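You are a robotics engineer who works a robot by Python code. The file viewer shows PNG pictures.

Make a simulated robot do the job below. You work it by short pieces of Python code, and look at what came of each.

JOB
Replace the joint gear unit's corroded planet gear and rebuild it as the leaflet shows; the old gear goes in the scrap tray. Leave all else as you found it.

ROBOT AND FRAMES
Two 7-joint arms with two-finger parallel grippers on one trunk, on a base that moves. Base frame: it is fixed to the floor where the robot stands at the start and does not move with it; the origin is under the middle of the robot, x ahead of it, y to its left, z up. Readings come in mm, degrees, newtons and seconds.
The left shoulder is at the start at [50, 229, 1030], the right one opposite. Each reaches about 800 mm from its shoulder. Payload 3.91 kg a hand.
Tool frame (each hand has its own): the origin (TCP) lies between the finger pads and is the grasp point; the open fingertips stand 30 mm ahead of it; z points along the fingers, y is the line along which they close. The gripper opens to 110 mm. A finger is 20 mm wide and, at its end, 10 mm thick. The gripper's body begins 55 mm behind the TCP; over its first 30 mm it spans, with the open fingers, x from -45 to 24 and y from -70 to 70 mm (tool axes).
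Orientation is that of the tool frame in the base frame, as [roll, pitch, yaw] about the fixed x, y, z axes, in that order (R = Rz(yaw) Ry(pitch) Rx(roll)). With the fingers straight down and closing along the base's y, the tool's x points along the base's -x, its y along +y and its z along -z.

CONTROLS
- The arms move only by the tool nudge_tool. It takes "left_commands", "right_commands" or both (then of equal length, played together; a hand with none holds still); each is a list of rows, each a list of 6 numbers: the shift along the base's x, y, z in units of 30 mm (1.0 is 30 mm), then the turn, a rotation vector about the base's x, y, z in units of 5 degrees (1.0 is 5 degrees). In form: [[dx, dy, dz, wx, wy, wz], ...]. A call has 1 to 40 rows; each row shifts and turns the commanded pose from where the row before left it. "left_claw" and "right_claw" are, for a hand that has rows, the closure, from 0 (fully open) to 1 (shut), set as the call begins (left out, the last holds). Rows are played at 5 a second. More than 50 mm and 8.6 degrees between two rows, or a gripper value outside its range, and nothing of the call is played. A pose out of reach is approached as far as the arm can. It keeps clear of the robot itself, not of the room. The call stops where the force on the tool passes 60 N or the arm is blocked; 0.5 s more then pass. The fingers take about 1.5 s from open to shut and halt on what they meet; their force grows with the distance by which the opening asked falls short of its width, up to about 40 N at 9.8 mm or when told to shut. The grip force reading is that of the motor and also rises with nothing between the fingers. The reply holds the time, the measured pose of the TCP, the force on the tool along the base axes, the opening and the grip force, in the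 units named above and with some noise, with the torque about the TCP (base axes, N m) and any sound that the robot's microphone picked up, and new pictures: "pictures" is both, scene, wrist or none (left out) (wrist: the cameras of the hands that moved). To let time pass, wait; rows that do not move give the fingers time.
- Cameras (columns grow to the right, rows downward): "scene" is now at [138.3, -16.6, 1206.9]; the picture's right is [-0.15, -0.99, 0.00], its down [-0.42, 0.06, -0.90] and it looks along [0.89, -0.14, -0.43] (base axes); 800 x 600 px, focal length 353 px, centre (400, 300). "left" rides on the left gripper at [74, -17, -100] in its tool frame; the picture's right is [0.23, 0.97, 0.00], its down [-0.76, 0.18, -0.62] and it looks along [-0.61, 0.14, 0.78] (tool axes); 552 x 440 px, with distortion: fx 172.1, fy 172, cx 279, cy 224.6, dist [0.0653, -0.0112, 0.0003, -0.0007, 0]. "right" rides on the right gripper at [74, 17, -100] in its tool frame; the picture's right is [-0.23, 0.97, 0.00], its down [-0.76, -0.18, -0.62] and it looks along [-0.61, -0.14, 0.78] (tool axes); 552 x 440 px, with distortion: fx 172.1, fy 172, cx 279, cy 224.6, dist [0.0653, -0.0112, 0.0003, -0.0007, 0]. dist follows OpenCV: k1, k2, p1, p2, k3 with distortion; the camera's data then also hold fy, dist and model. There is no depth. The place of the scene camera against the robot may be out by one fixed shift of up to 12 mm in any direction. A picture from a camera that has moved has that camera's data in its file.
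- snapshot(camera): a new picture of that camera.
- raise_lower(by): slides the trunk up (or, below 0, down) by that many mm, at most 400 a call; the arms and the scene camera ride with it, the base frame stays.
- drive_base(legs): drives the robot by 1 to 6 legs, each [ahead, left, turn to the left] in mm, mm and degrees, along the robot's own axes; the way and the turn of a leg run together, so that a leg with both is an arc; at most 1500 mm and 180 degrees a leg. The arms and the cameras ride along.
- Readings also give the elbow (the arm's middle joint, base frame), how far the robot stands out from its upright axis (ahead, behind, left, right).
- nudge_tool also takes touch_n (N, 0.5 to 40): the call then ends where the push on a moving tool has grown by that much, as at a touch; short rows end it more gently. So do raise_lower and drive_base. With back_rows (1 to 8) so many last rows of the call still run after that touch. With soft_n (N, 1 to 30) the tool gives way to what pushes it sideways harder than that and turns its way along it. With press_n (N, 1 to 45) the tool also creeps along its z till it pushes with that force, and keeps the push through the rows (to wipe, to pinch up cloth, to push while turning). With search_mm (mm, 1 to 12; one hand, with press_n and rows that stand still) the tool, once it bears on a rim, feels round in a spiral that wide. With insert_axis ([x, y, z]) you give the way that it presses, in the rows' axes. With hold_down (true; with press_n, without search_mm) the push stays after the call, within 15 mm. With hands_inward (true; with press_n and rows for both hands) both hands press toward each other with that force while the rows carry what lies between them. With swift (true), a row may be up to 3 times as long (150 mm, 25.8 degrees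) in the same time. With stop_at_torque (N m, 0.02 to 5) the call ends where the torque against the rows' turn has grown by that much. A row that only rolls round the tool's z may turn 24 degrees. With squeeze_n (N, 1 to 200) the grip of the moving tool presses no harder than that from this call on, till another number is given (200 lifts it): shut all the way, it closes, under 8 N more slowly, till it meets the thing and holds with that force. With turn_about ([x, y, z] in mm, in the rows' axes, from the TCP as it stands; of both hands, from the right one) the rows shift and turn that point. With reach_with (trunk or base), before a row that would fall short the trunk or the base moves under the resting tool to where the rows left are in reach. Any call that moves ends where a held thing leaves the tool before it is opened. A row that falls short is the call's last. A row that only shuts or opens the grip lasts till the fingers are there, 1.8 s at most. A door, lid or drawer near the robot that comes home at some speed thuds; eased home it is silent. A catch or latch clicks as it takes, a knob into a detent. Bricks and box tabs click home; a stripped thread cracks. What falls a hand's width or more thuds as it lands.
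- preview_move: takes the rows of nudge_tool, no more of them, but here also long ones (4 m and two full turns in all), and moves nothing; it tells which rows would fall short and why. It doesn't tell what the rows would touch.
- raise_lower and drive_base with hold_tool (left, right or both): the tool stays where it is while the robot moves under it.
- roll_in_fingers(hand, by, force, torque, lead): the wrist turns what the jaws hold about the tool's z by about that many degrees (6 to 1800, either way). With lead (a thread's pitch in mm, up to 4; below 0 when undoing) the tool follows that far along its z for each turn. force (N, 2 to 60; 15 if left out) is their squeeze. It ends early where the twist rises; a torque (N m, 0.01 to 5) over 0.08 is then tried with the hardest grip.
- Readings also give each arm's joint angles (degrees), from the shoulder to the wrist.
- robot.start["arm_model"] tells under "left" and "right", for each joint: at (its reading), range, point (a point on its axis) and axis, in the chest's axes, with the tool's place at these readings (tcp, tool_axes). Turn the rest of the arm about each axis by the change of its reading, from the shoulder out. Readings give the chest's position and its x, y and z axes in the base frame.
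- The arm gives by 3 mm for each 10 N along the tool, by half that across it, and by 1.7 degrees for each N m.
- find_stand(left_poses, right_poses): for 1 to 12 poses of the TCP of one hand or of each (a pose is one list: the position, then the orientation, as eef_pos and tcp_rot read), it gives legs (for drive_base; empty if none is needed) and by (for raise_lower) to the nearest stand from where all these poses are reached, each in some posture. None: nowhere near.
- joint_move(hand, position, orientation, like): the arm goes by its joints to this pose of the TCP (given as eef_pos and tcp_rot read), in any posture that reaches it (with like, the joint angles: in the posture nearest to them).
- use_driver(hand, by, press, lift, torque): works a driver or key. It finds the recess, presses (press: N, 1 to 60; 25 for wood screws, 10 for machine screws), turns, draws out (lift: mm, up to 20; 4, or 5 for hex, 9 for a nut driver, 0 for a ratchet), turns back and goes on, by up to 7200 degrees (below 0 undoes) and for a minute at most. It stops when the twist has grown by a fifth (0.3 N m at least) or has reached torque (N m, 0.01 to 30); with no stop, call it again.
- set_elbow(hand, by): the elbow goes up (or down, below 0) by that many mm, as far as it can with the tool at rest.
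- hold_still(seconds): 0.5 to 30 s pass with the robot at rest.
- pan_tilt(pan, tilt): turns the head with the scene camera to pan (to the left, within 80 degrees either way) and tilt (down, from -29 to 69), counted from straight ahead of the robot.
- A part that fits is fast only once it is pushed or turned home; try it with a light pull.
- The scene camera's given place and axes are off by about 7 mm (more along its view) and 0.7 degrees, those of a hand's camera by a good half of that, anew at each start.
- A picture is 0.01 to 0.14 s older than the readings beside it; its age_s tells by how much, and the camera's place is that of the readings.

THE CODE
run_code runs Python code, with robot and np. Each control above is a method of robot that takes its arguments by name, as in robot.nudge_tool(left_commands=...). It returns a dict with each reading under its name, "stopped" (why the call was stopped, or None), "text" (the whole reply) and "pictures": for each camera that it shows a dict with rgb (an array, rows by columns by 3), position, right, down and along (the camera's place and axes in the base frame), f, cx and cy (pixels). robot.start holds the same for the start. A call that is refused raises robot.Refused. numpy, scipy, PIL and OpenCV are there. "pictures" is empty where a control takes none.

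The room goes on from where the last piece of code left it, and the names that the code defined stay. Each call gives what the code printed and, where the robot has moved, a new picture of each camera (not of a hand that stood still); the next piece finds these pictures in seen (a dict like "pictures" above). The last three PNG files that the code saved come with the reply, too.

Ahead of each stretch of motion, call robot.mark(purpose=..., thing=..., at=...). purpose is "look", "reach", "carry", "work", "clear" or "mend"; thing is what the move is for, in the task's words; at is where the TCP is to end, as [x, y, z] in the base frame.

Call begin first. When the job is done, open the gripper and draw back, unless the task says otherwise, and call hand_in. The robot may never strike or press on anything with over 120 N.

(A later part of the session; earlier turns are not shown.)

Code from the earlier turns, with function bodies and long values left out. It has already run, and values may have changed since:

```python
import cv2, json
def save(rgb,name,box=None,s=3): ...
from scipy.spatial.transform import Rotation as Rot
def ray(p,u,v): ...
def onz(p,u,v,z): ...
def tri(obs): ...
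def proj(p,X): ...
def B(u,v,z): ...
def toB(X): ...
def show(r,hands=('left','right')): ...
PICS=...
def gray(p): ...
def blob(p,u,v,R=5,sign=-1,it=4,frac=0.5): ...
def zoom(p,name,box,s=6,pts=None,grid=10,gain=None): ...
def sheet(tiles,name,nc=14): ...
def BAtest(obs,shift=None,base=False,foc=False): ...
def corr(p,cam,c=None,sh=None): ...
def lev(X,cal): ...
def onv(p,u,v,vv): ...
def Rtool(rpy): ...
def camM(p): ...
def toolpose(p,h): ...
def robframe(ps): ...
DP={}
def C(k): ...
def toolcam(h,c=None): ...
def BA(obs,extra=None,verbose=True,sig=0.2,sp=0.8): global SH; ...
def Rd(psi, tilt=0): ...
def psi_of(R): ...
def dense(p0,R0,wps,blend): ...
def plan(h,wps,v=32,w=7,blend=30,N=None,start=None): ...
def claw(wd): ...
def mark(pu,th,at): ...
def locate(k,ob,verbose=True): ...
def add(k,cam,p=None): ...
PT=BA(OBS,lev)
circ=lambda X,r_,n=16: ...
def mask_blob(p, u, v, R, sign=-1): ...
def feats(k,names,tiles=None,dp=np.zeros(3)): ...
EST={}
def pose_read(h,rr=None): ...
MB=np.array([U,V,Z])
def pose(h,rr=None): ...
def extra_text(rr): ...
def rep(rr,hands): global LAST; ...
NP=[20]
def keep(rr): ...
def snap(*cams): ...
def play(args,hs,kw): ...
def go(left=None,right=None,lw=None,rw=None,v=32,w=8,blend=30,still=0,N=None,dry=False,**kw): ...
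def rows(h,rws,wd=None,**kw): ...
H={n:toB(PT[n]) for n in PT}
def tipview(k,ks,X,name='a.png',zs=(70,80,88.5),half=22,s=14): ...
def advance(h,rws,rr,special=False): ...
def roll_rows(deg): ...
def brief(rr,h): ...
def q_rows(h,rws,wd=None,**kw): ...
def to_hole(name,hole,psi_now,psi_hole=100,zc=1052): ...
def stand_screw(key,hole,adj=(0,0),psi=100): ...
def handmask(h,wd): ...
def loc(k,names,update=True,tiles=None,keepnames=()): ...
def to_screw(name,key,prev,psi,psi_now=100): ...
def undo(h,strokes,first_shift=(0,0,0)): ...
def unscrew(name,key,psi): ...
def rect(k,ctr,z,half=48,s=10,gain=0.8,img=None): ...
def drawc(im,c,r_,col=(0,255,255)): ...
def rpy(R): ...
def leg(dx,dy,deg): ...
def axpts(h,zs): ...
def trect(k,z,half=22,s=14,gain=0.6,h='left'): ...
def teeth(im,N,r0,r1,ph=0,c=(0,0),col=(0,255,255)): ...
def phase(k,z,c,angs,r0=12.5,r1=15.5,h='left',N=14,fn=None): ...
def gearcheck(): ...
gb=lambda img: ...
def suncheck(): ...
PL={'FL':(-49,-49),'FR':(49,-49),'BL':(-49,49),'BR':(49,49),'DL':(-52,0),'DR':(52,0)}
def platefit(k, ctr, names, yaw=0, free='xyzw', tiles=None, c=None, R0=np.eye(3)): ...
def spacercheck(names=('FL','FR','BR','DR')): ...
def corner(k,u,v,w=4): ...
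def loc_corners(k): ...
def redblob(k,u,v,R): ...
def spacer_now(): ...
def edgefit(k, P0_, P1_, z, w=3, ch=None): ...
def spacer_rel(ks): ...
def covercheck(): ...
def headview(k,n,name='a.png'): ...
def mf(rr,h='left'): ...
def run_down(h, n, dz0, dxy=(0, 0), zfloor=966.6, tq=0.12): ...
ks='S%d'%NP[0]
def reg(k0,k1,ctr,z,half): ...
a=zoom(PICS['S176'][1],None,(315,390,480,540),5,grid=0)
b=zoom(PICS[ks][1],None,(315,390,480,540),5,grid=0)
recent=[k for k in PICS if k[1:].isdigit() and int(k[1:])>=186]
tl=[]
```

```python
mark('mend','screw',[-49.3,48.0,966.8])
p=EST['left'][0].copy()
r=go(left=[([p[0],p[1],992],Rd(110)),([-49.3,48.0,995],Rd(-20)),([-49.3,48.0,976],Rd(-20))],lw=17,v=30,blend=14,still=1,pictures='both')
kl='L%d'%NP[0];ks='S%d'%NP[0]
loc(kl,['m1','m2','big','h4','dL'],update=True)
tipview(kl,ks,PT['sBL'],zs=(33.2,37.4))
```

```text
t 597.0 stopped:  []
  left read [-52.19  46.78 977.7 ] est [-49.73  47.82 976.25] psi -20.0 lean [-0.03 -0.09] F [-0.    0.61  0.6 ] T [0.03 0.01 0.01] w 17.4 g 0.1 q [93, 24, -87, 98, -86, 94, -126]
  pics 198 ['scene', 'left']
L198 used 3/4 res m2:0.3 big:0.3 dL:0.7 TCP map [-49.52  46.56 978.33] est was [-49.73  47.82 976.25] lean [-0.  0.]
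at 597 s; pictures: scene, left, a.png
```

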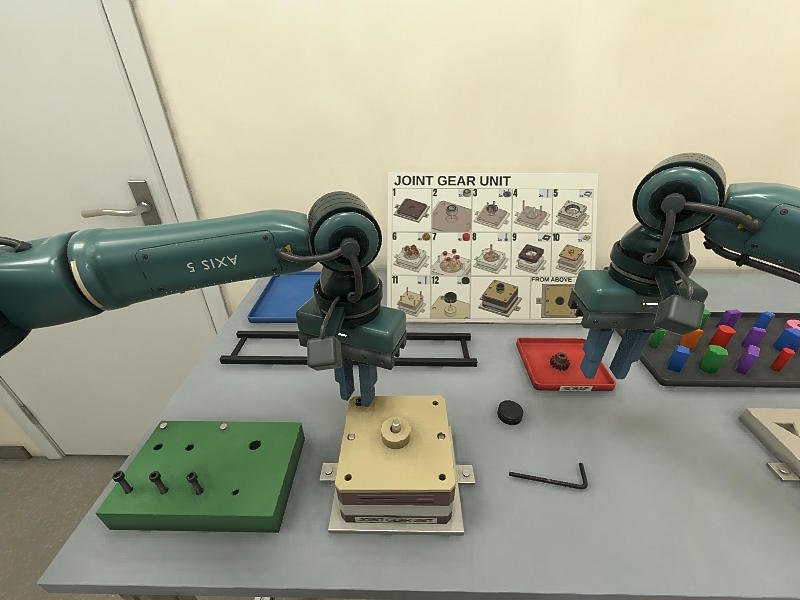

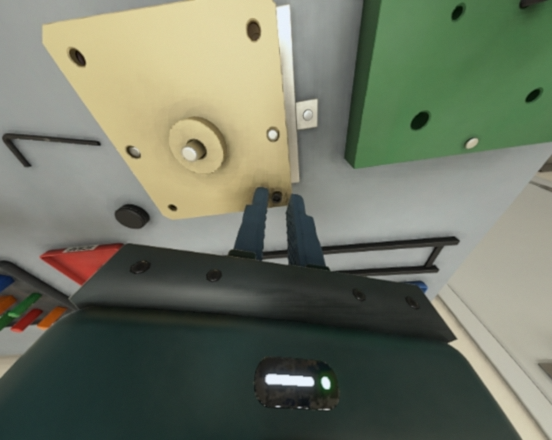

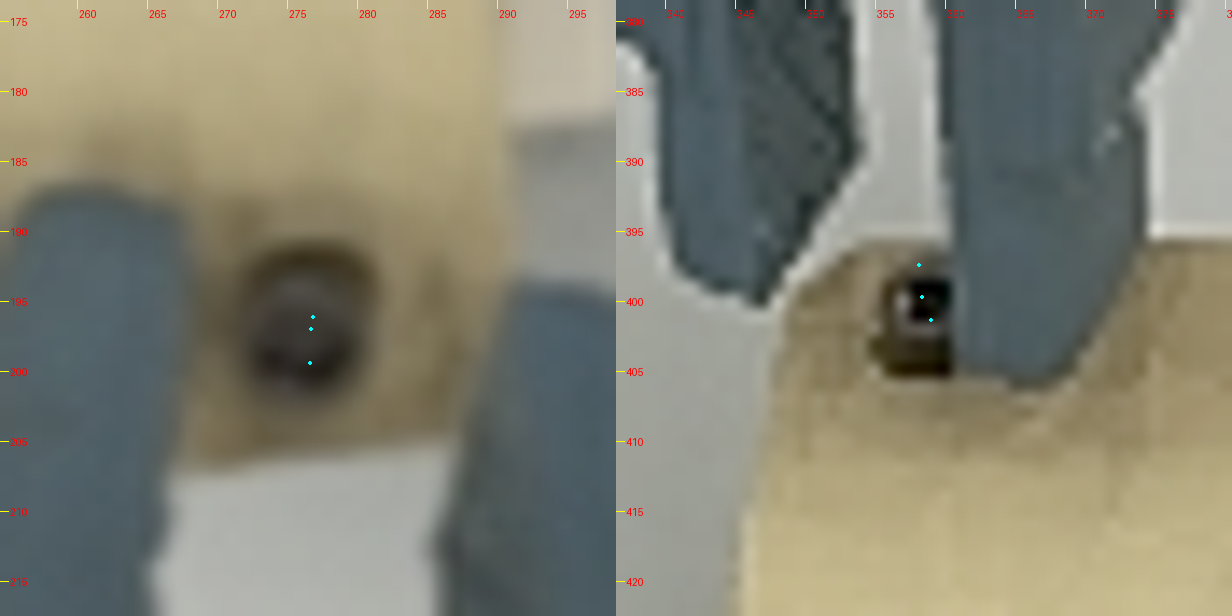

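```python
EST['left'][0]=np.array([-49.7,46.7,978.0])
r=go(left=[([-49.4,47.9,966.8],Rd(-20))],v=5,still=1,pictures='wrist')
loc('L%d'%NP[0],['m1','m2','big','h4','dL'],update=False)
r=q_rows('left',[[0,0,0]]+roll_rows(200),wd=0)
snap('left','scene');ks='S%d'%NP[0];loc(ks,['m1','m2','big','h4'])
def covdelta(k):
    o=[]
    for nm,c_,z_,hf in (('tabR',(88,-3),866,11),('plateFL',(-70,-70),866,10),('FL',(-49,-49),932.6,9),('FR',(49,-49),932.6,9),('BR',(49,49),932.6,9),('shaft',(0,0),959.6,7)):
        try: d,cc=reg('S176',k,c_,z_,hf);o.append('%s(%.2f,%.2f)%s'%(nm,d[0],d[1],'' if cc>.9 else '?'))
        except Exception as e: pass
    print(k,' '.join(o))
covdelta(ks);rect(ks,(0,0),932.6,half=68,s=5).save('a.png')
```

```text
t 598.3 stopped:  []
  left read [-49.49  48.16 967.2 ] est [-49.4  47.9 966.8] psi -19.9 lean [-0.07 -0.19] F [-1.19  0.41 -0.2 ] T [-0.01  0.01  0.02] w 17.4 g 0.0 q [92, 24, -88, 98, -88, 93, -126]
  pics 199 ['left']
L199 used 2/4 res big:0.3 dL:0.3 TCP map [-48.92  47.77 968.59] est was [-49.4  47.9 966.8] lean [ 0.11 -0.02]
  t 601.2   [-49.08  48.13 968.4 ] psi -180 F [-0.68  0.39  2.1 ] T [-0.04  0.03 -0.01] w 7.8
S201 used 4/4 res m1:0.1 m2:0.1 big:0.0 h4:0.2 [-0.25  0.02 -0.17]
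S201 tabR(-0.27,0.22) plateFL(0.08,-0.31) FL(-0.49,0.13) FR(-0.39,-0.29) BR(0.14,-0.23) shaft(-0.49,-0.66)?
at 601 s; pictures: scene, left, a.png
```

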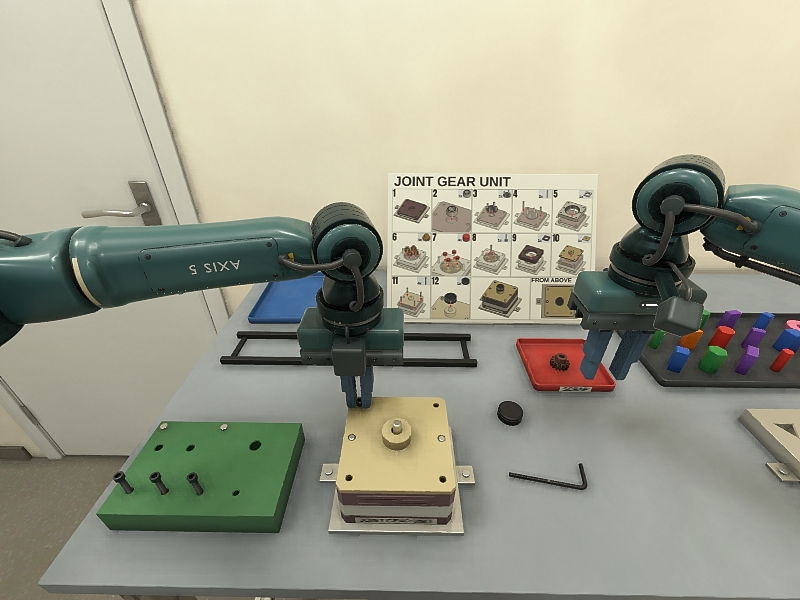

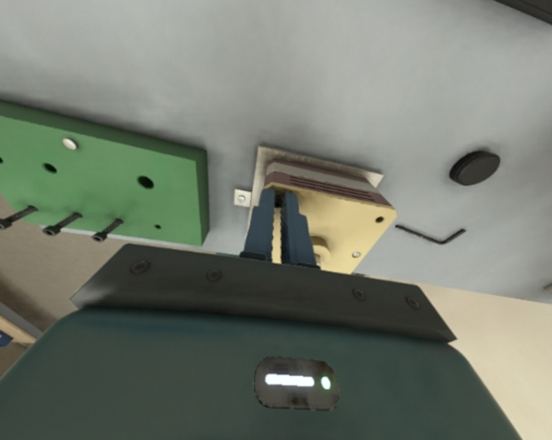

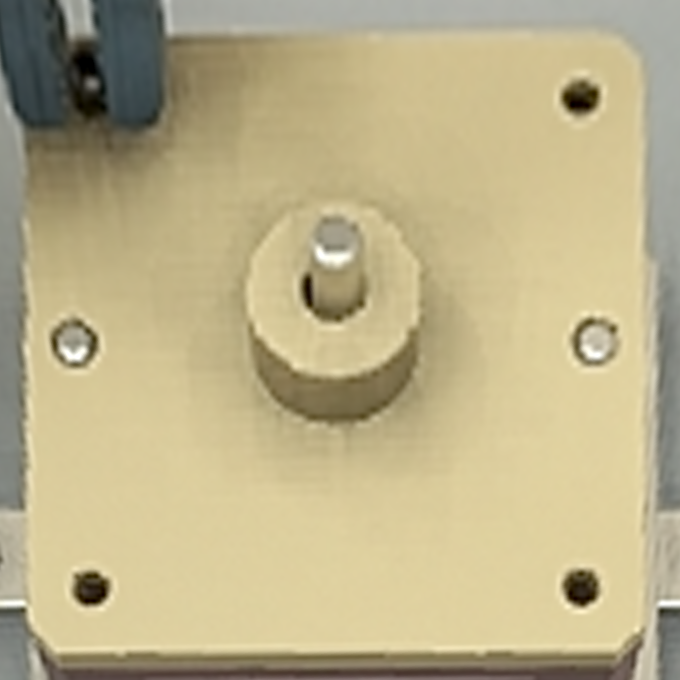

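```python
for k in ('S201',):
    xs,e=platefit(k,[0,0,932.6],['FL','FR','BR'],free='xyw');print(k,'cover',xs,e)
loc('S176',['big']) if False else None
xs,e=platefit('S176',[0,0,932.6],['FL','FR','BR'],free='xyw');print('S176 cover',xs,e)
tl=[]
for k in ('S12','S176','S201'):
    for n in ('dL','dR'):
        im=rect(k,H[n][:2],932.8,half=8,s=16);tl.append(im)
    tl.append(rect(k,(0,0),947,half=16,s=8))
sheet(tl,'a.png',3)
```

```text
S201 cover [ -0.83  -0.69 932.6    0.07  -0.    -0.  ] [0.04 0.03 0.02]
S176 cover [ -0.62  -0.62 932.6    0.35  -0.     0.  ] [0.07 0.05 0.09]
at 601 s; pictures: a.png
```

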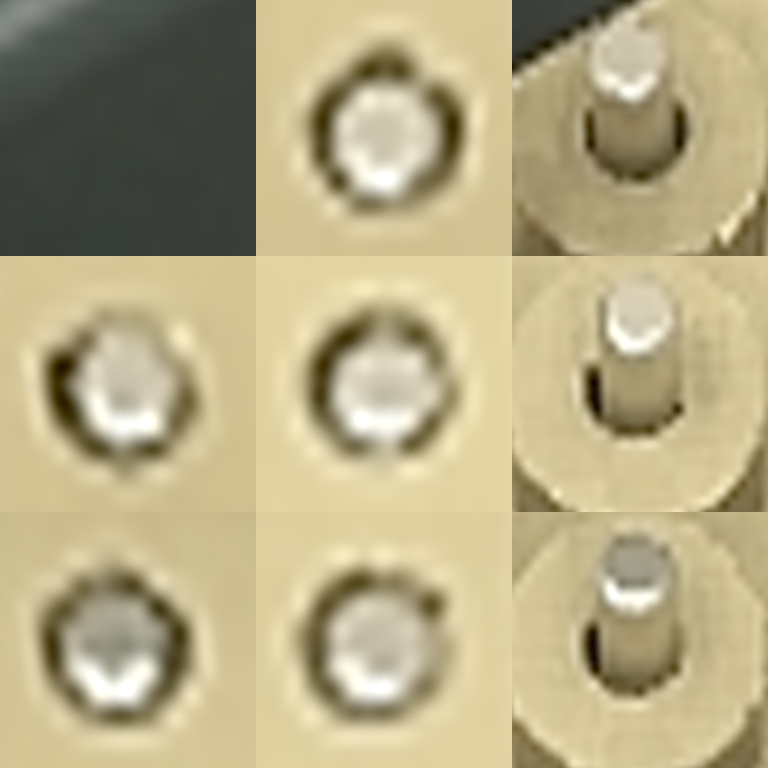

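```python
Rz=Rot.from_euler('z',0.07,degrees=True).as_matrix()
for n in ('FL','FR','BL','BR'):
    H['o'+n]=Rz@np.array([*PL[n],0.])+[-0.75,-0.55,932.6];PT['o'+n]=B(*H['o'+n])
EST['left'][0]=np.array([-49.2,47.9,967.8])
def fetch(hn,start_rise=995):
    h=H[hn];p=EST['left'][0].copy();R0=EST['left'][1]
    mark('reach','screw',[h[0],h[1],951.0])
    rr=go(left=[([p[0],p[1],start_rise],R0),([h[0],h[1],995],Rd(110)),([h[0],h[1],965],Rd(110))],v=30,blend=14,pictures='both')
    k='L%d'%NP[0]
    t,Rt=loc(k,['m1','m2','big']+[n for n in ('h4','h3','h2') if int(n[1])>int(hn[1])],update=True)
    headview(k,hn,'b.png');return t
mark('clear','screw',[-49.2,47.9,995])
r=q_rows('left',[[0,0,0],[0,0,1.5]],wd=18)
t=fetch('h3')
```

```text
t 602.1   [-51.18  49.19 969.4 ] psi -180 F [-0.1  -0.02  0.  ] T [-0.01  0.02  0.01] w 17.6
t 605.2 stopped:  []
  left read [-221.76  -46.39  964.6 ] est [-220.53  -45.71  964.94] psi 110.1 lean [0.15 0.16] F [-0.26 -0.25 -0.1 ] T [-0.   -0.03  0.02] w 17.6 g 0.1 q [94, 62, -89, 129, -86, 92, -4]
  pics 203 ['scene', 'left']
L203 used 4/4 res m1:0.2 m2:0.1 big:0.1 h4:0.2 TCP map [-220.63  -45.14  963.12] est was [-220.53  -45.71  964.94] lean [0.2  0.17]
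[[277.69 181.21]
 [277.4  195.92]
 [276.75 195.76]]
at 605 s; pictures: scene, left, b.png
```

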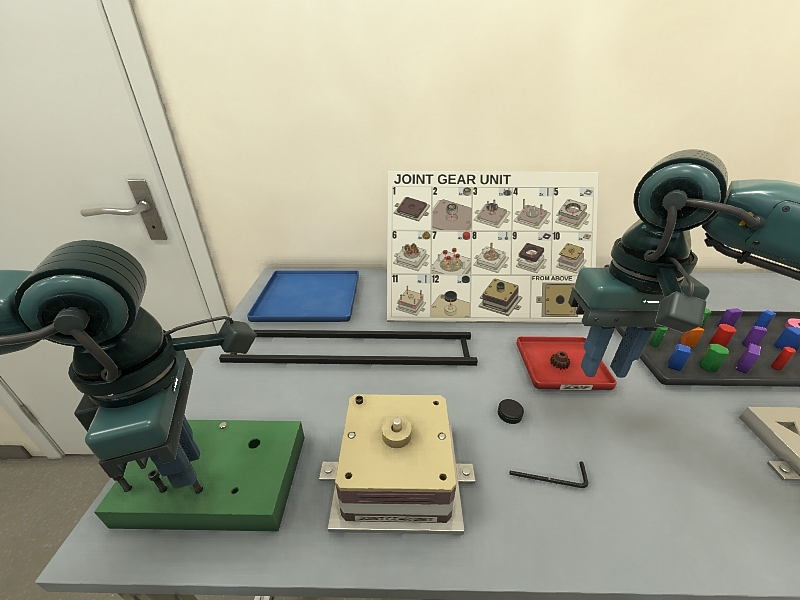

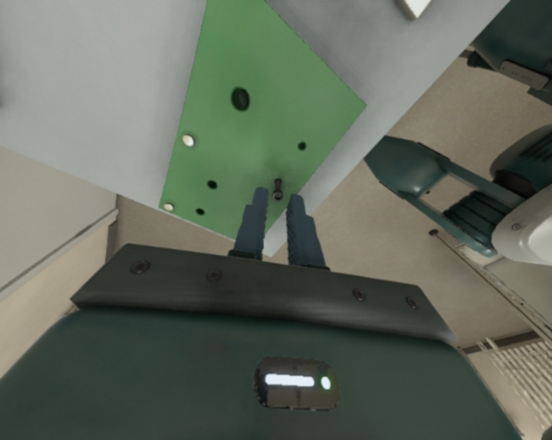

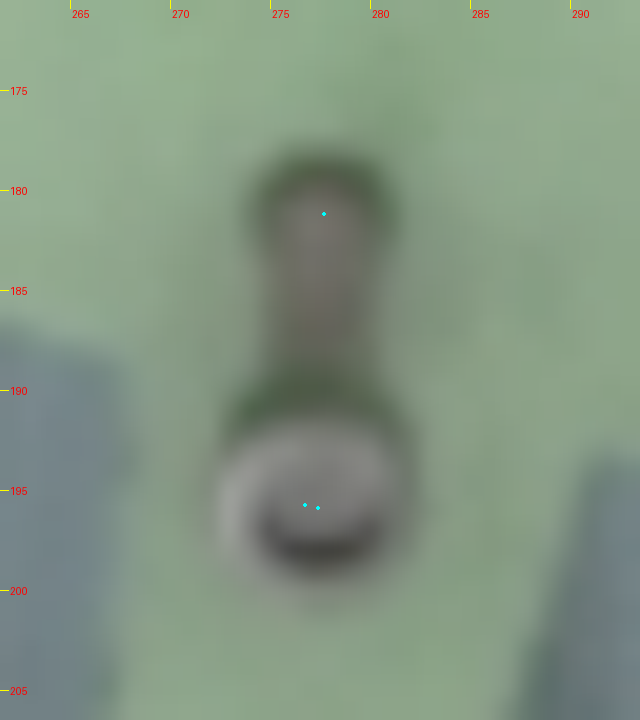

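```python
def pick_carry(hn,n,via):
    h=H[hn];hb=(H['o'+n][:2]+H['s'+n][:2])/2
    rr=go(left=[([h[0],h[1],951.0],Rd(110))],v=6,still=1)
    rr=q_rows('left',[[0,0,0]]*2,wd=0,pictures='wrist')
    loc('L%d'%NP[0],['m1','m2','big'],update=True)
    if not 7.5<rr['left_width']<9.6: print('grip?');return
    p=EST['left'][0].copy()
    wp=[([p[0],p[1],1008],Rd(110)),([*via,1046],Rd(170)),([hb[0],hb[1],1046],Rd(233)),([hb[0],hb[1],1026],Rd(233))]
    mark('carry','screw',[hb[0],hb[1],970.5])
    rr=go(left=wp,v=30,blend=16,still=1,pictures='both')
    kl='L%d'%NP[0];ks='S%d'%NP[0]
    loc(ks,['m1','m2','big']);t,Rt=loc(kl,['m1','m2','big','dL','dR']+['o'+x for x in ('FL','FR','BR') if x!=n and x not in DONE],update=False)
    tipview(kl,ks,PT['o'+n]);print('aim',hb);return t
DONE=['BL']
t=pick_carry('h3','FR',(-120,-49))
```

```text
t 606.4 stopped:  []
  left read [-221.06  -46.37  951.6 ] est [-220.31  -45.59  951.  ] psi 110.1 lean [0.15 0.16] F [ 0.21 -0.07 -0.1 ] T [ 0.01 -0.06  0.01] w 17.6 g 0.1 q [92, 62, -90, 129, -88, 91, -4]
  t 607.4   [-220.96  -46.36  951.6 ] psi 110 F [ 1.19 -0.41 -0.5 ] T [ 0.01  0.02 -0.01] w 8.6
L205 used 3/3 res m1:0.0 m2:0.1 big:0.0 TCP map [-220.25  -45.53  951.84] est was [-220.31  -45.59  951.  ] lean [0.23 0.26]
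t 611.8 stopped:  []
  left read [  49.45  -48.61 1027.3 ] est [  48.74  -49.15 1026.19] psi -126.9 lean [ 0.3 -0.1] F [-0.36  0.34 -0.6 ] T [ 0.01 -0.01 -0.01] w 8.6 g 40.2 q [110, 9, -94, 103, -71, 85, 145]
  pics 206 ['scene', 'left']
S206 used 3/3 res m1:0.0 m2:0.1 big:0.1 [ 0.07 -0.09  0.04]
L206 used 3/5 res dR:0.2 oFL:0.0 oBR:0.2 TCP map [  48.89  -48.05 1026.94] est was [  48.74  -49.15 1026.19] lean [0.43 0.01]
aim [ 48.62 -49.25]
at 612 s; pictures: scene, left, a.png
```

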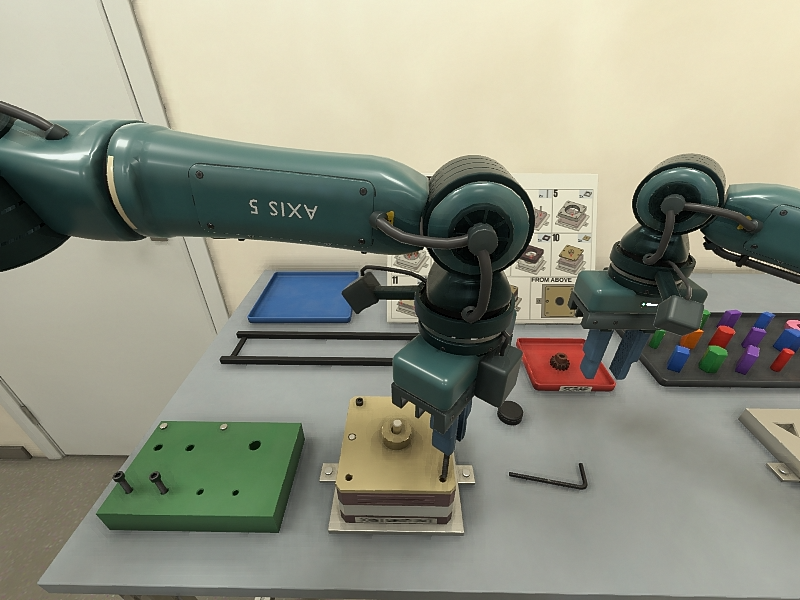

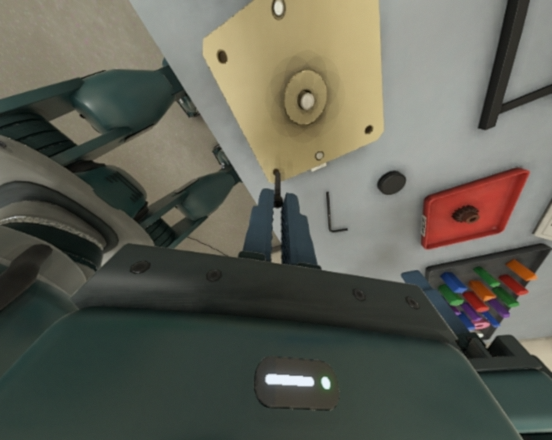

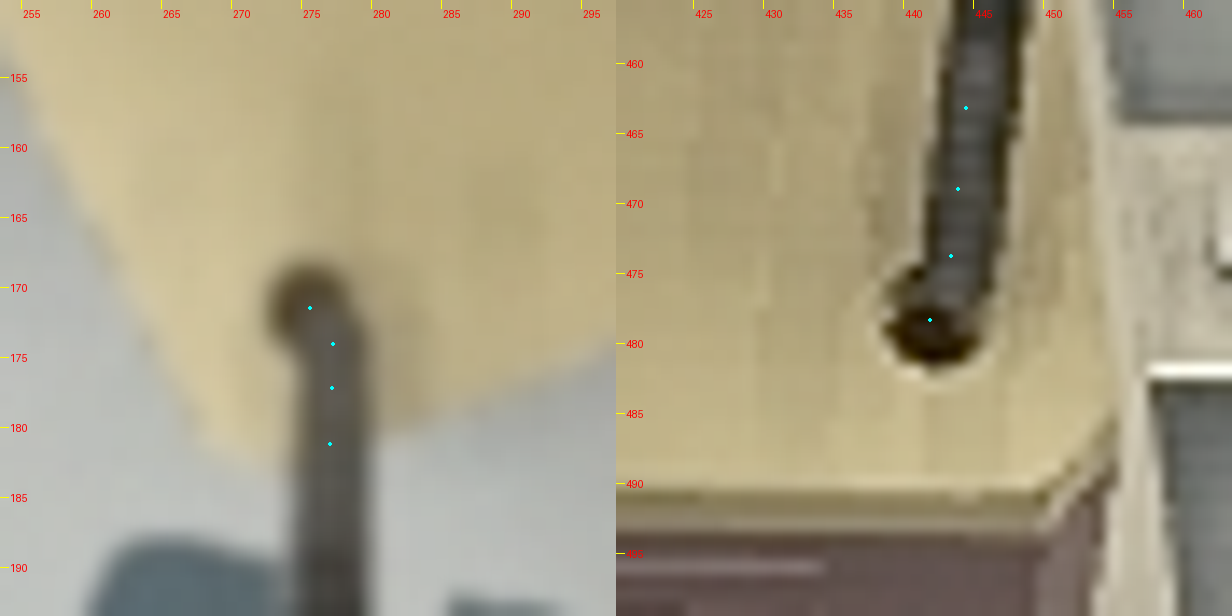

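```python
def last(): return 'L%d'%NP[0],'S%d'%NP[0]
kl,ks=last()
t,Rt=loc(kl,['dR','oFL','oBR'],update=False);EST['left']=[t,Rt]
r=go(left=[([48.4,-49.3,1023.5],Rd(233)),([48.4,-49.3,1008],Rd(233))],v=4,blend=1,touch_n=3,pictures='both')
kl,ks=last()
loc(ks,['m1','m2','big']);loc(kl,['dR','oFL','oBR','dL'],update=False)
tipview(kl,ks,PT['oFR'],zs=(50,60,70))
```

```text
L206 used 3/3 res dR:0.2 oFL:0.0 oBR:0.2 TCP map [  48.89  -48.06 1026.97] est was [  48.74  -49.15 1026.19] lean [0.43 0.01]
t 613.5 stopped:  []
  left read [  47.11  -49.72 1008.  ] est [  48.4  -49.3 1008. ] psi -127.0 lean [-0.14 -0.02] F [ 0.07  0.21 -0.3 ] T [ 0.02 -0.05  0.02] w 8.6 g 39.9 q [109, 9, -96, 104, -73, 83, 146]
  pics 207 ['scene', 'left']
S207 used 3/3 res m1:0.0 m2:0.0 big:0.0 [ 0.19 -0.16  0.17]
L207 used 3/3 res dR:0.2 oFL:0.0 oBR:0.2 TCP map [  47.43  -49.54 1007.98] est was [  48.4  -49.3 1008. ] lean [-0.1  -0.06]
at 614 s; pictures: scene, left, a.png
```

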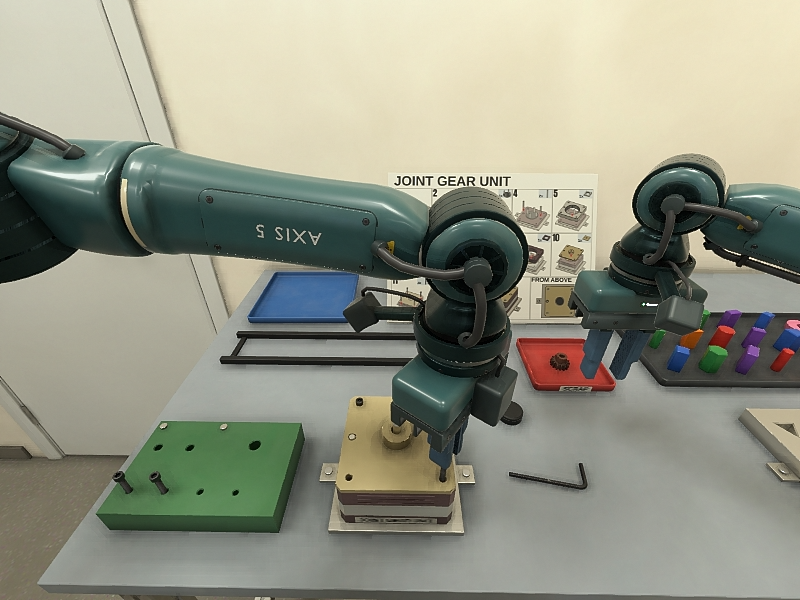

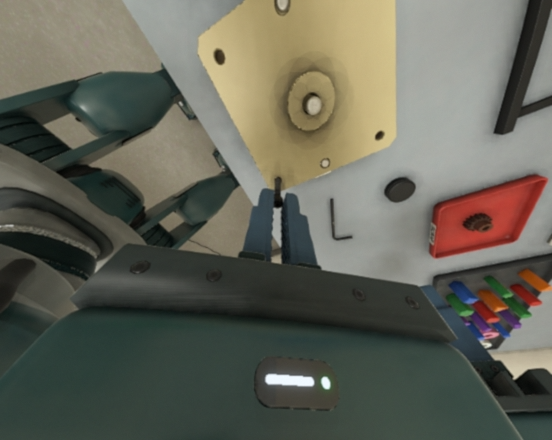

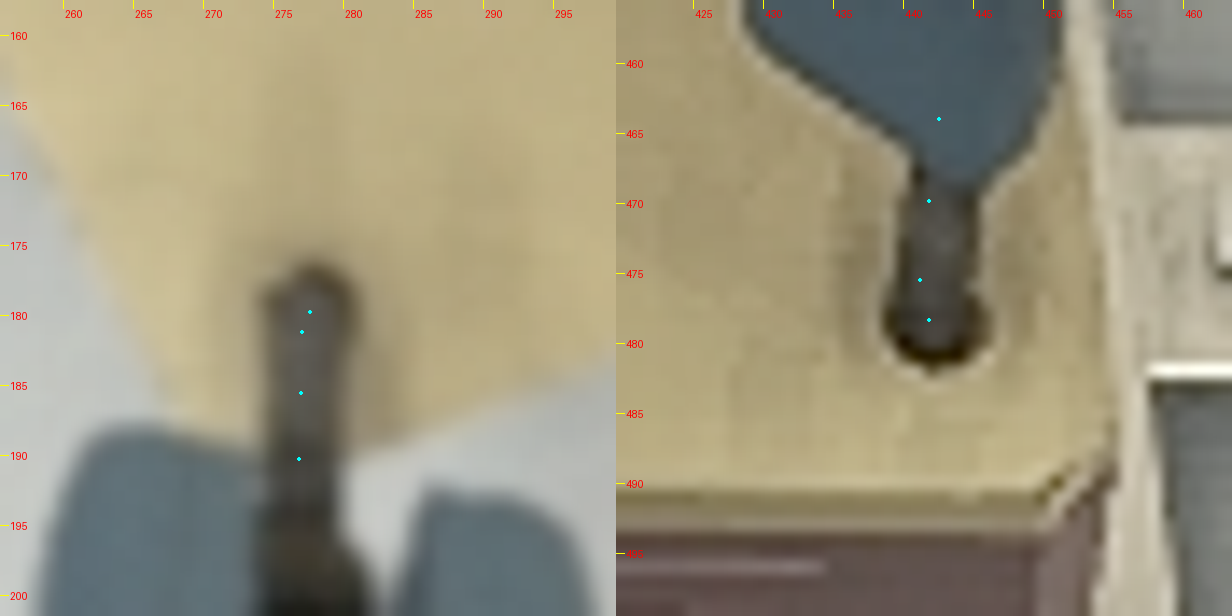

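```python
def feed_start(n,xy):
    rr=go(left=[([*xy,975],Rd(233))],v=5,blend=1,touch_n=3)
    if rr['stopped']: print('early touch');return False
    rr=go(left=[([*xy,967.5],Rd(233))],v=1.5,blend=1,touch_n=3)
    z=rr['left_eef_pos'][2]
    if not rr['stopped'] or z>973.5: print('odd depth');return False
    mark('work','screw',[*xy,966.5])
    rr=rows('left',[[0,0,0]]*2+roll_rows(-268)+[[0,0,0]]*2,press_n=4,pictures='both')
    kl,ks=last();t,Rt=loc(kl,['big','m1','m2','dL','dR']+['o'+x for x in ('FL','FR','BR') if x!=n and x not in DONE],update=False)
    return t
EST['left'][0]=np.array([48.0,-49.4,1008.0])
t=feed_start('FR',(48.5,-49.3))
```

```text
t 615.6 stopped:  []
  left read [ 48.55 -52.22 975.6 ] est [ 48.5 -49.3 975. ] psi -127.1 lean [-0.14 -0.02] F [-0.12  0.08  0.5 ] T [ 0.02  0.03 -0.03] w 8.6 g 40.7 q [107, 8, -99, 105, -75, 80, 147]
t 616.9 stopped: stopped in row 4 (left hand): the force on the tool changed by as much as was asked; the commanded pose now li []
  left read [ 49.12 -50.8  972.9 ] est [ 48.5 -49.3 972.9] psi -127.0 lean [-0.18  0.26] F [ 0.49  0.08 -0.2 ] T [-0.02 -0.   -0.03] w 8.6 g 40.4 q [107, 8, -100, 106, -76, 79, 147]
t 620.7 stopped:  []
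  left read [ 49.24 -49.76 972.5 ] est [ 49.24 -49.76 972.5 ] psi -34.5 lean [-0.06 -0.08] Fm [0.7  3.74 4.65] T [ 0.14 -0.07  0.02] w 8.6 g 40.2 q [94, 9, -87, 105, -86, 92, -118]
  pics 210 ['scene', 'left']
L210 used 2/3 res dL:0.8 oFL:0.4 TCP map [ 49.58 -49.26 970.76] est was [ 49.24 -49.76 972.5 ] lean [-0.07 -0.06]
at 621 s; pictures: scene, left
```

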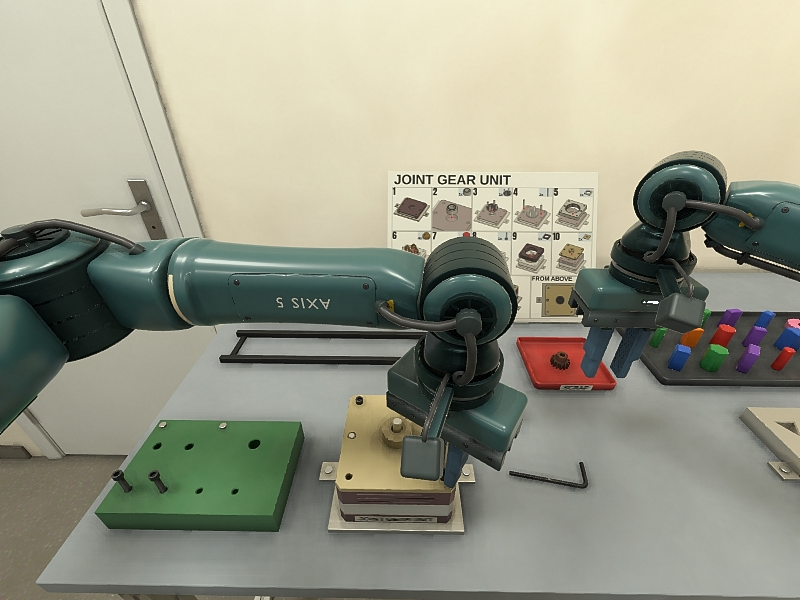

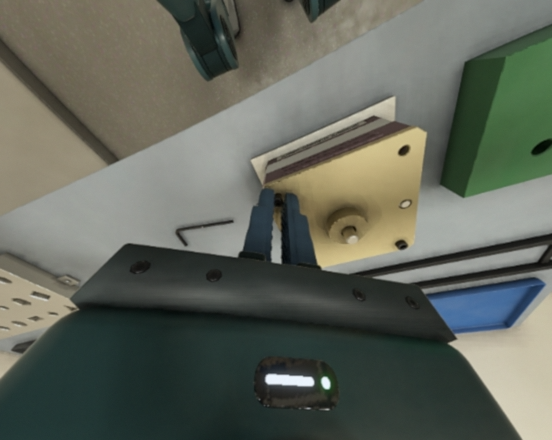

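```python
def run_down2(n,ns,shift0=(0,0,0),dz=-0.74,tq=0.12,h='left'):
    names=['big','m1','m2','dL','dR']+['o'+x for x in ('FL','FR','BR') if x!=n and x not in DONE]
    for i in range(ns):
        ps=psi_of(EST[h][1]);ps=ps if ps>-60 else ps+360
        rr=q_rows(h,[[0,0,0]]+([list(shift0)] if i==0 and any(shift0) else [])+roll_rows(233-ps),wd=16,pictures='wrist')
        loc('L%d'%NP[0],names,update=False)
        rr=q_rows(h,[[0,0,0]]+([[0,0,dz]] if dz else [])+roll_rows(-268),wd=0,stop_at_torque=tq)
        F=MB@np.array(rr[h+'_wrist_force'])
        if rr['stopped']: print(rr['stopped']);return True
        if np.linalg.norm(F)>12 or rr[h+'_width']<6.8: print('ODD');return None
    return False
EST['left'][0]=np.array([48.7,-49.6,970.0])
res=run_down2('FR',3,(0,0.4,0));print(res)
snap('left','scene');kl,ks=last();loc(kl,['dL','oFL','big','m2'],update=False)
```

```text
t 624.8   [ 49.23 -50.27 969.3 ] psi -127 F [-0.54  0.21  0.1 ] T [0.01 0.   0.  ] w 15.5
L211 used 3/3 res dR:0.3 oFL:0.5 oBR:0.3 TCP map [ 48.48 -49.55 969.44] est was [ 48.7 -49.2 970. ] lean [-0.28  0.15]
  t 628.4   [ 48.36 -49.91 969.3 ] psi -35 F [1.29 1.94 0.  ] T [ 0.04 -0.04 -0.02] w 8.4
  t 631.7   [ 47.42 -50.99 968.9 ] psi -127 F [ 0.23 -0.16  0.8 ] T [-0.03 -0.01  0.01] w 15.5
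L213 used 3/3 res dR:0.2 oFL:0.1 oBR:0.1 TCP map [ 47.6  -50.27 968.59] est was [ 48.7  -49.2  969.26] lean [-0.17  0.21]
  t 635.3   [ 48.42 -50.31 968.9 ] psi -35 F [0.14 2.76 0.  ] T [0.05 0.03 0.01] w 8.4
  t 638.5   [ 48.84 -52.16 969.8 ] psi -127 F [ 0.64 -0.2  -0.6 ] T [-0.01 -0.03  0.01] w 16.2
L215 used 3/3 res dR:0.4 oFL:0.7 oBR:0.4 TCP map [ 48.76 -49.93 968.21] est was [ 48.7  -49.2  968.52] lean [-0.37  0.17]
  t 642.1   [ 49.  -49.5 967. ] psi -35 F [ 0.99  3.72 -0.1 ] T [ 0.17 -0.    0.02] w 8.6
False
L217 used 2/3 res dL:0.7 oFL:0.4 TCP map [ 49.47 -48.95 967.45] est was [ 48.7  -49.2  967.78] lean [ 0.25 -0.14]
at 642 s; pictures: scene, left
```

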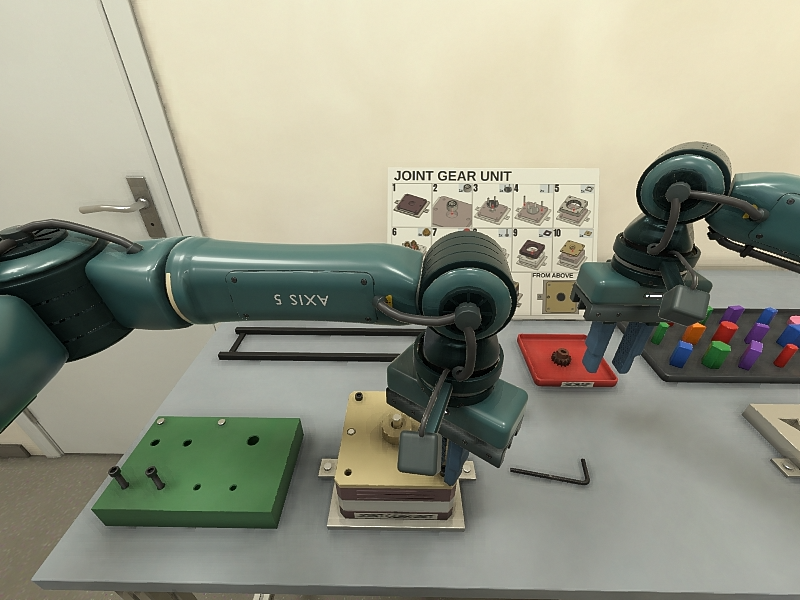

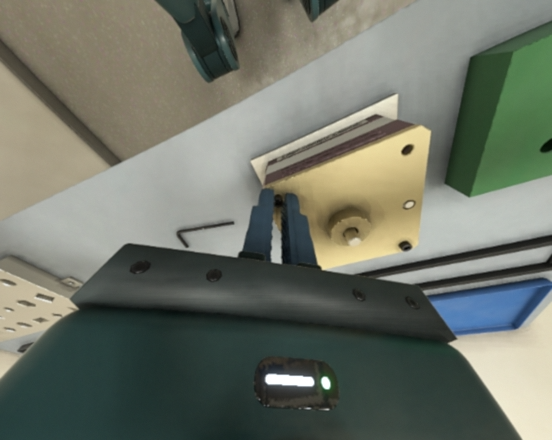

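```python
res=run_down2('FR',2,(0.1,0.4,0),dz=-0.5);print(res)
snap('left','scene');kl,ks=last();loc(kl,['dL','dR','oFL','oBR','big','m2'],update=False)
```

```text
t 646.4   [ 48.44 -51.02 967.3 ] psi -127 F [-0.61 -0.61 -0.2 ] T [ 0.02 -0.04  0.03] w 15.6
L218 used 3/3 res dR:0.2 oFL:0.5 oBR:0.4 TCP map [ 48.51 -49.88 967.04] est was [ 48.8  -48.8  967.78] lean [-0.33  0.13]
  t 650.0   [ 49.57 -49.3  966.9 ] psi -35 F [-0.22  3.11  0.5 ] T [0.05 0.02 0.01] w 8.0
  t 653.5   [ 48.25 -51.66 966.4 ] psi -127 F [0.95 0.36 0.4 ] T [-0.01 -0.02  0.  ] w 16.1
L220 used 3/3 res dR:0.1 oFL:0.2 oBR:0.4 TCP map [ 48.62 -50.07 966.29] est was [ 48.8  -48.8  967.28] lean [-0.31 -0.01]
  t 656.7 stopped in row 11 (left hand): the torque grew by the amount  [ 48.29 -50.13 966.7 ] psi 70 F [ 0.21 -0.07 -0.1 ] T [ 0.06 -0.06 -0.05] w 8.2
stopped in row 11 (left hand): the torque grew by the amount asked; the commanded pose is now the measured one
True
L222 used 2/2 res dR:0.2 oBR:0.2 TCP map [ 49.51 -48.73 965.79] est was [ 48.8 -48.8 966.7] lean [0.35 0.18]
at 657 s; pictures: scene, left
```

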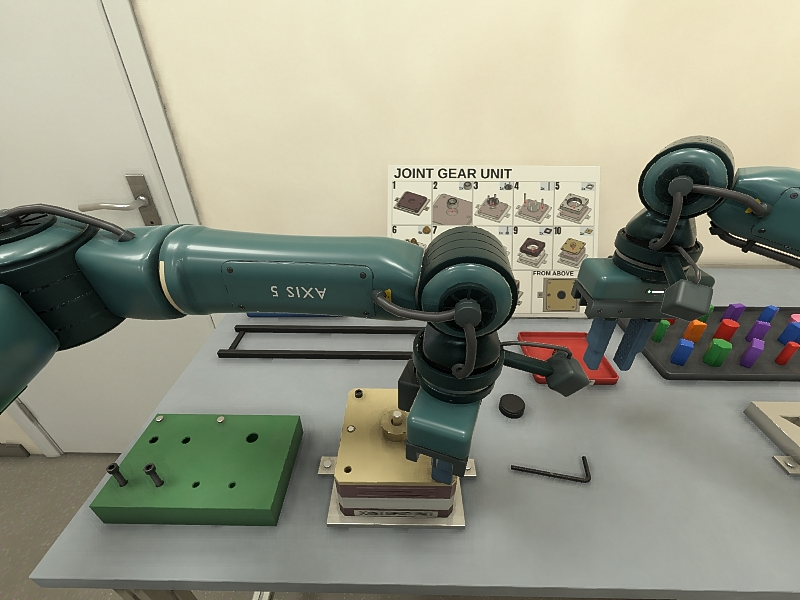

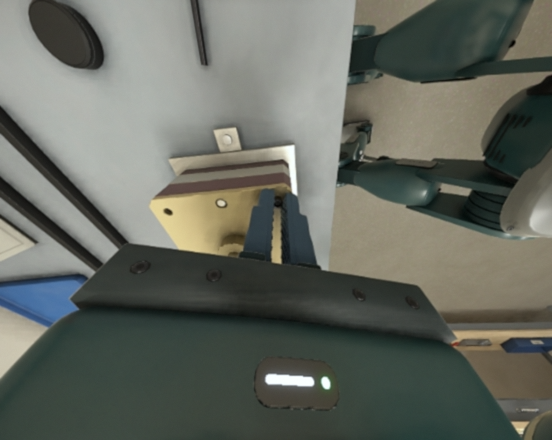

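```python
DONE=['BL','FR']
EST['left'][0]=np.array([48.8,-49.4,966.3])
mark('clear','screw',[48.8,-49.4,995])
r=q_rows('left',[[0,0,0],[0,0,1.5]],wd=18)
t=fetch('h2')
kl,ks=last();loc(ks,['big','h4','h3']);covdelta(ks);rect(ks,(0,0),932.6,half=68,s=5).save('a.png')
```

```text
t 657.8   [ 48.45 -51.62 968.5 ] psi 70 F [-0.15  0.28  0.2 ] T [ 0.02 -0.01  0.01] w 18.1
t 661.0 stopped:  []
  left read [-259.27  -48.31  964.5 ] est [-260.1   -46.04  964.93] psi 110.0 lean [0.19 0.07] F [ 0.56  0.3  -0.2 ] T [ 0.01  0.   -0.01] w 18.1 g 0.0 q [95, 70, -88, 128, -85, 94, -12]
  pics 224 ['scene', 'left']
L224 used 5/5 res m1:0.1 m2:0.3 big:0.3 h4:0.3 h3:0.1 TCP map [-259.19  -47.18  963.18] est was [-260.1   -46.04  964.93] lean [0.14 0.01]
[[275.21 181.1 ]
 [274.6  195.87]
 [276.75 195.73]]
S224 used 3/3 res big:0.1 h4:0.1 h3:0.0 [-0.07 -0.35 -0.07]
S224 tabR(-0.07,-0.43) plateFL(-0.04,-0.34) FL(-0.08,-0.46) FR(-0.01,-0.95)? BR(-0.03,-0.40) shaft(-0.18,-0.69)?
at 661 s; pictures: scene, left, b.png, a.png
```

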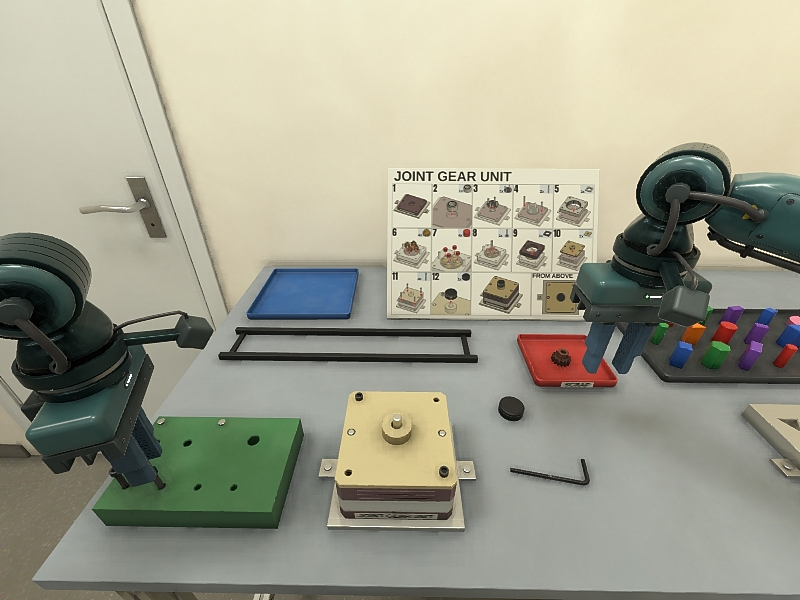

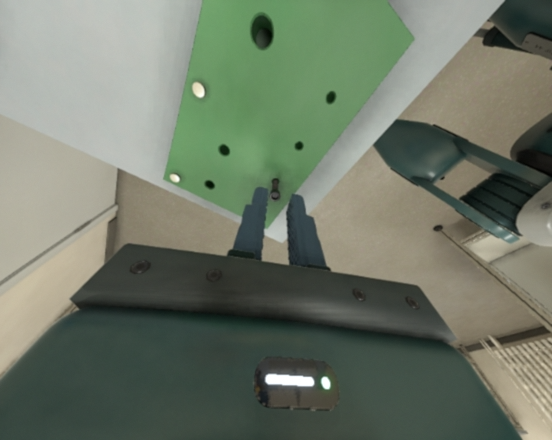

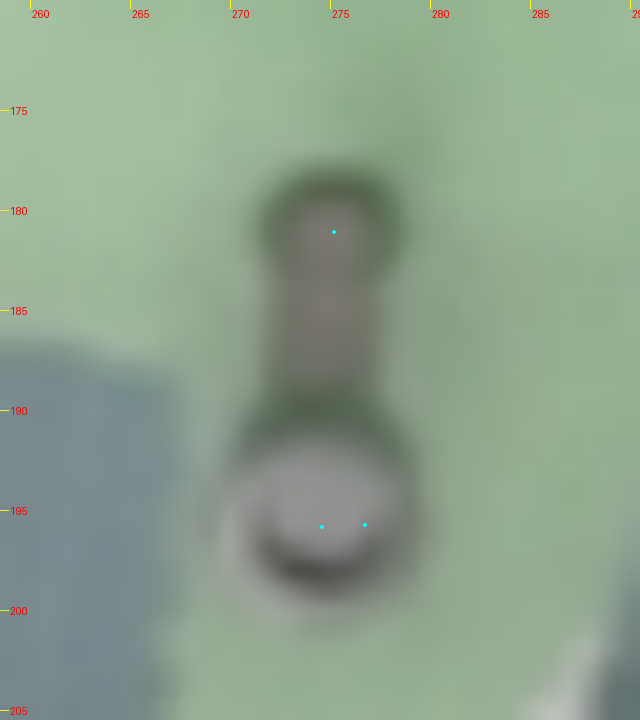

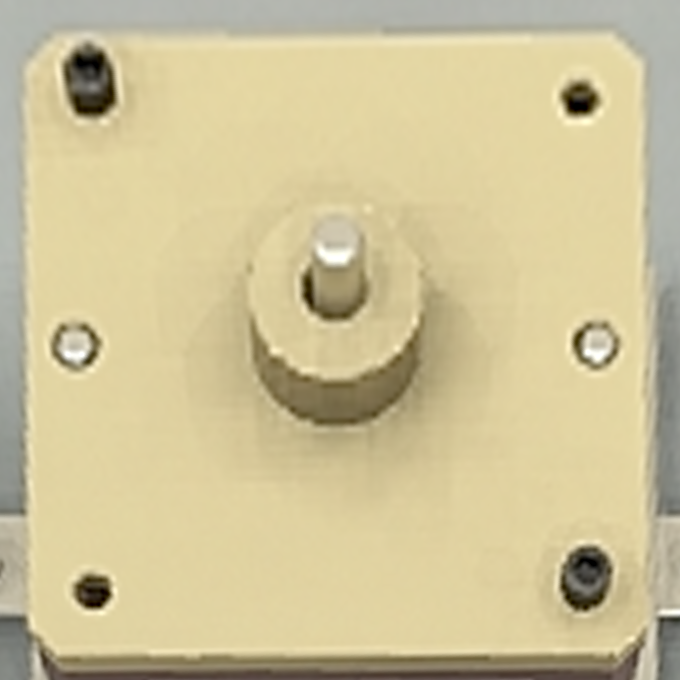

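```python
Rz=Rot.from_euler('z',0.3,degrees=True).as_matrix()
for n in ('FL','FR','BL','BR'):
    H['o'+n]=Rz@np.array([*PL[n],0.])+[-0.6,-0.48,932.6];PT['o'+n]=B(*H['o'+n])
EST['left'][0]=np.array([-259.4,-46.9,963.6])
t=pick_carry('h2','BR',(-140,20))
```

```text
t 662.3 stopped:  []
  left read [-262.29  -44.87  951.9 ] est [-260.25  -45.64  951.  ] psi 110.0 lean [0.09 0.03] F [-0.39 -0.07  0.  ] T [ 0.   -0.02  0.  ] w 18.1 g 0.2 q [93, 70, -89, 128, -87, 92, -12]
  t 663.3   [-262.28  -44.97  951.9 ] psi 110 F [-0.71 -0.02  1.2 ] T [0.   0.   0.01] w 8.7
L226 used 3/3 res m1:0.2 m2:0.2 big:0.1 TCP map [-261.23  -44.02  951.19] est was [-260.25  -45.64  951.  ] lean [ 0.18 -0.07]
t 667.9 stopped:  []
  left read [  47.71   46.85 1028.5 ] est [  48.32   48.53 1026.38] psi -126.6 lean [ 0.08 -0.06] F [-0.35  0.25  0.4 ] T [-0.02 -0.01  0.  ] w 8.7 g 40.1 q [105, 6, -93, 83, -75, 90, 129]
  pics 227 ['scene', 'left']
S227 used 3/3 res m1:0.1 m2:0.0 big:0.0 [ 0.23 -0.14  0.13]
L227 used 3/3 res dL:0.2 dR:0.1 oFL:0.2 TCP map [  48.24   47.76 1026.94] est was [  48.32   48.53 1026.38] lean [ 0.05 -0.25]
aim [48.42 48.82]
at 668 s; pictures: scene, left, a.png
```

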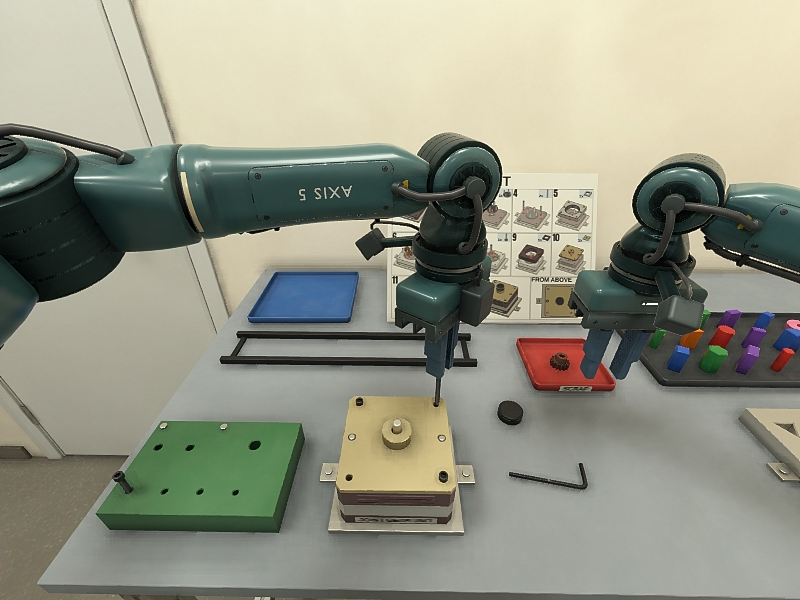

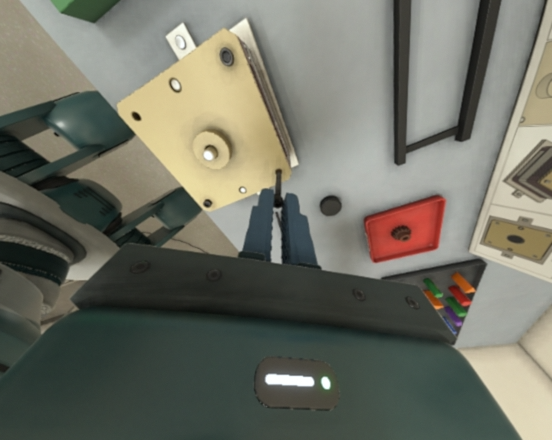

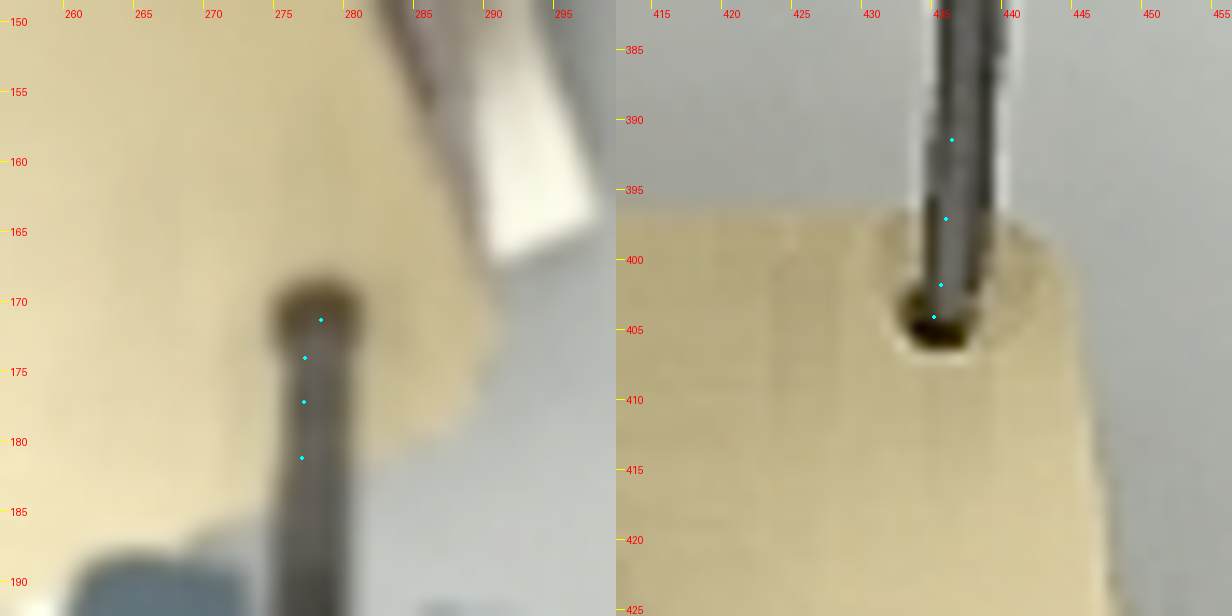

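```python
EST['left'][0]=np.array([49.05,48.1,1027.0])   # the screw's axis
r=go(left=[([48.55,48.55,1023.5],Rd(233)),([48.55,48.55,1008],Rd(233))],v=4,blend=1,touch_n=3,pictures='both')
kl,ks=last()
loc(ks,['m1','m2','big']);loc(kl,['dR','oFL','dL'],update=False)
tipview(kl,ks,PT['oBR'],zs=(50,60,70))
```

```text
t 669.5 stopped:  []
  left read [  48.88   47.76 1009.2 ] est [  48.55   48.55 1008.  ] psi -126.6 lean [-0.04 -0.22] F [ 0.26 -0.36 -0.9 ] T [ 0.    0.   -0.03] w 8.7 g 39.9 q [103, 6, -95, 83, -76, 89, 129]
  pics 228 ['scene', 'left']
S228 used 3/3 res m1:0.1 m2:0.0 big:0.0 [ 0.1  -0.17  0.05]
L228 used 3/3 res dR:0.1 oFL:0.3 dL:0.2 TCP map [  48.14   48.91 1007.54] est was [  48.55   48.55 1008.  ] lean [ 0.03 -0.29]
at 670 s; pictures: scene, left, a.png
```

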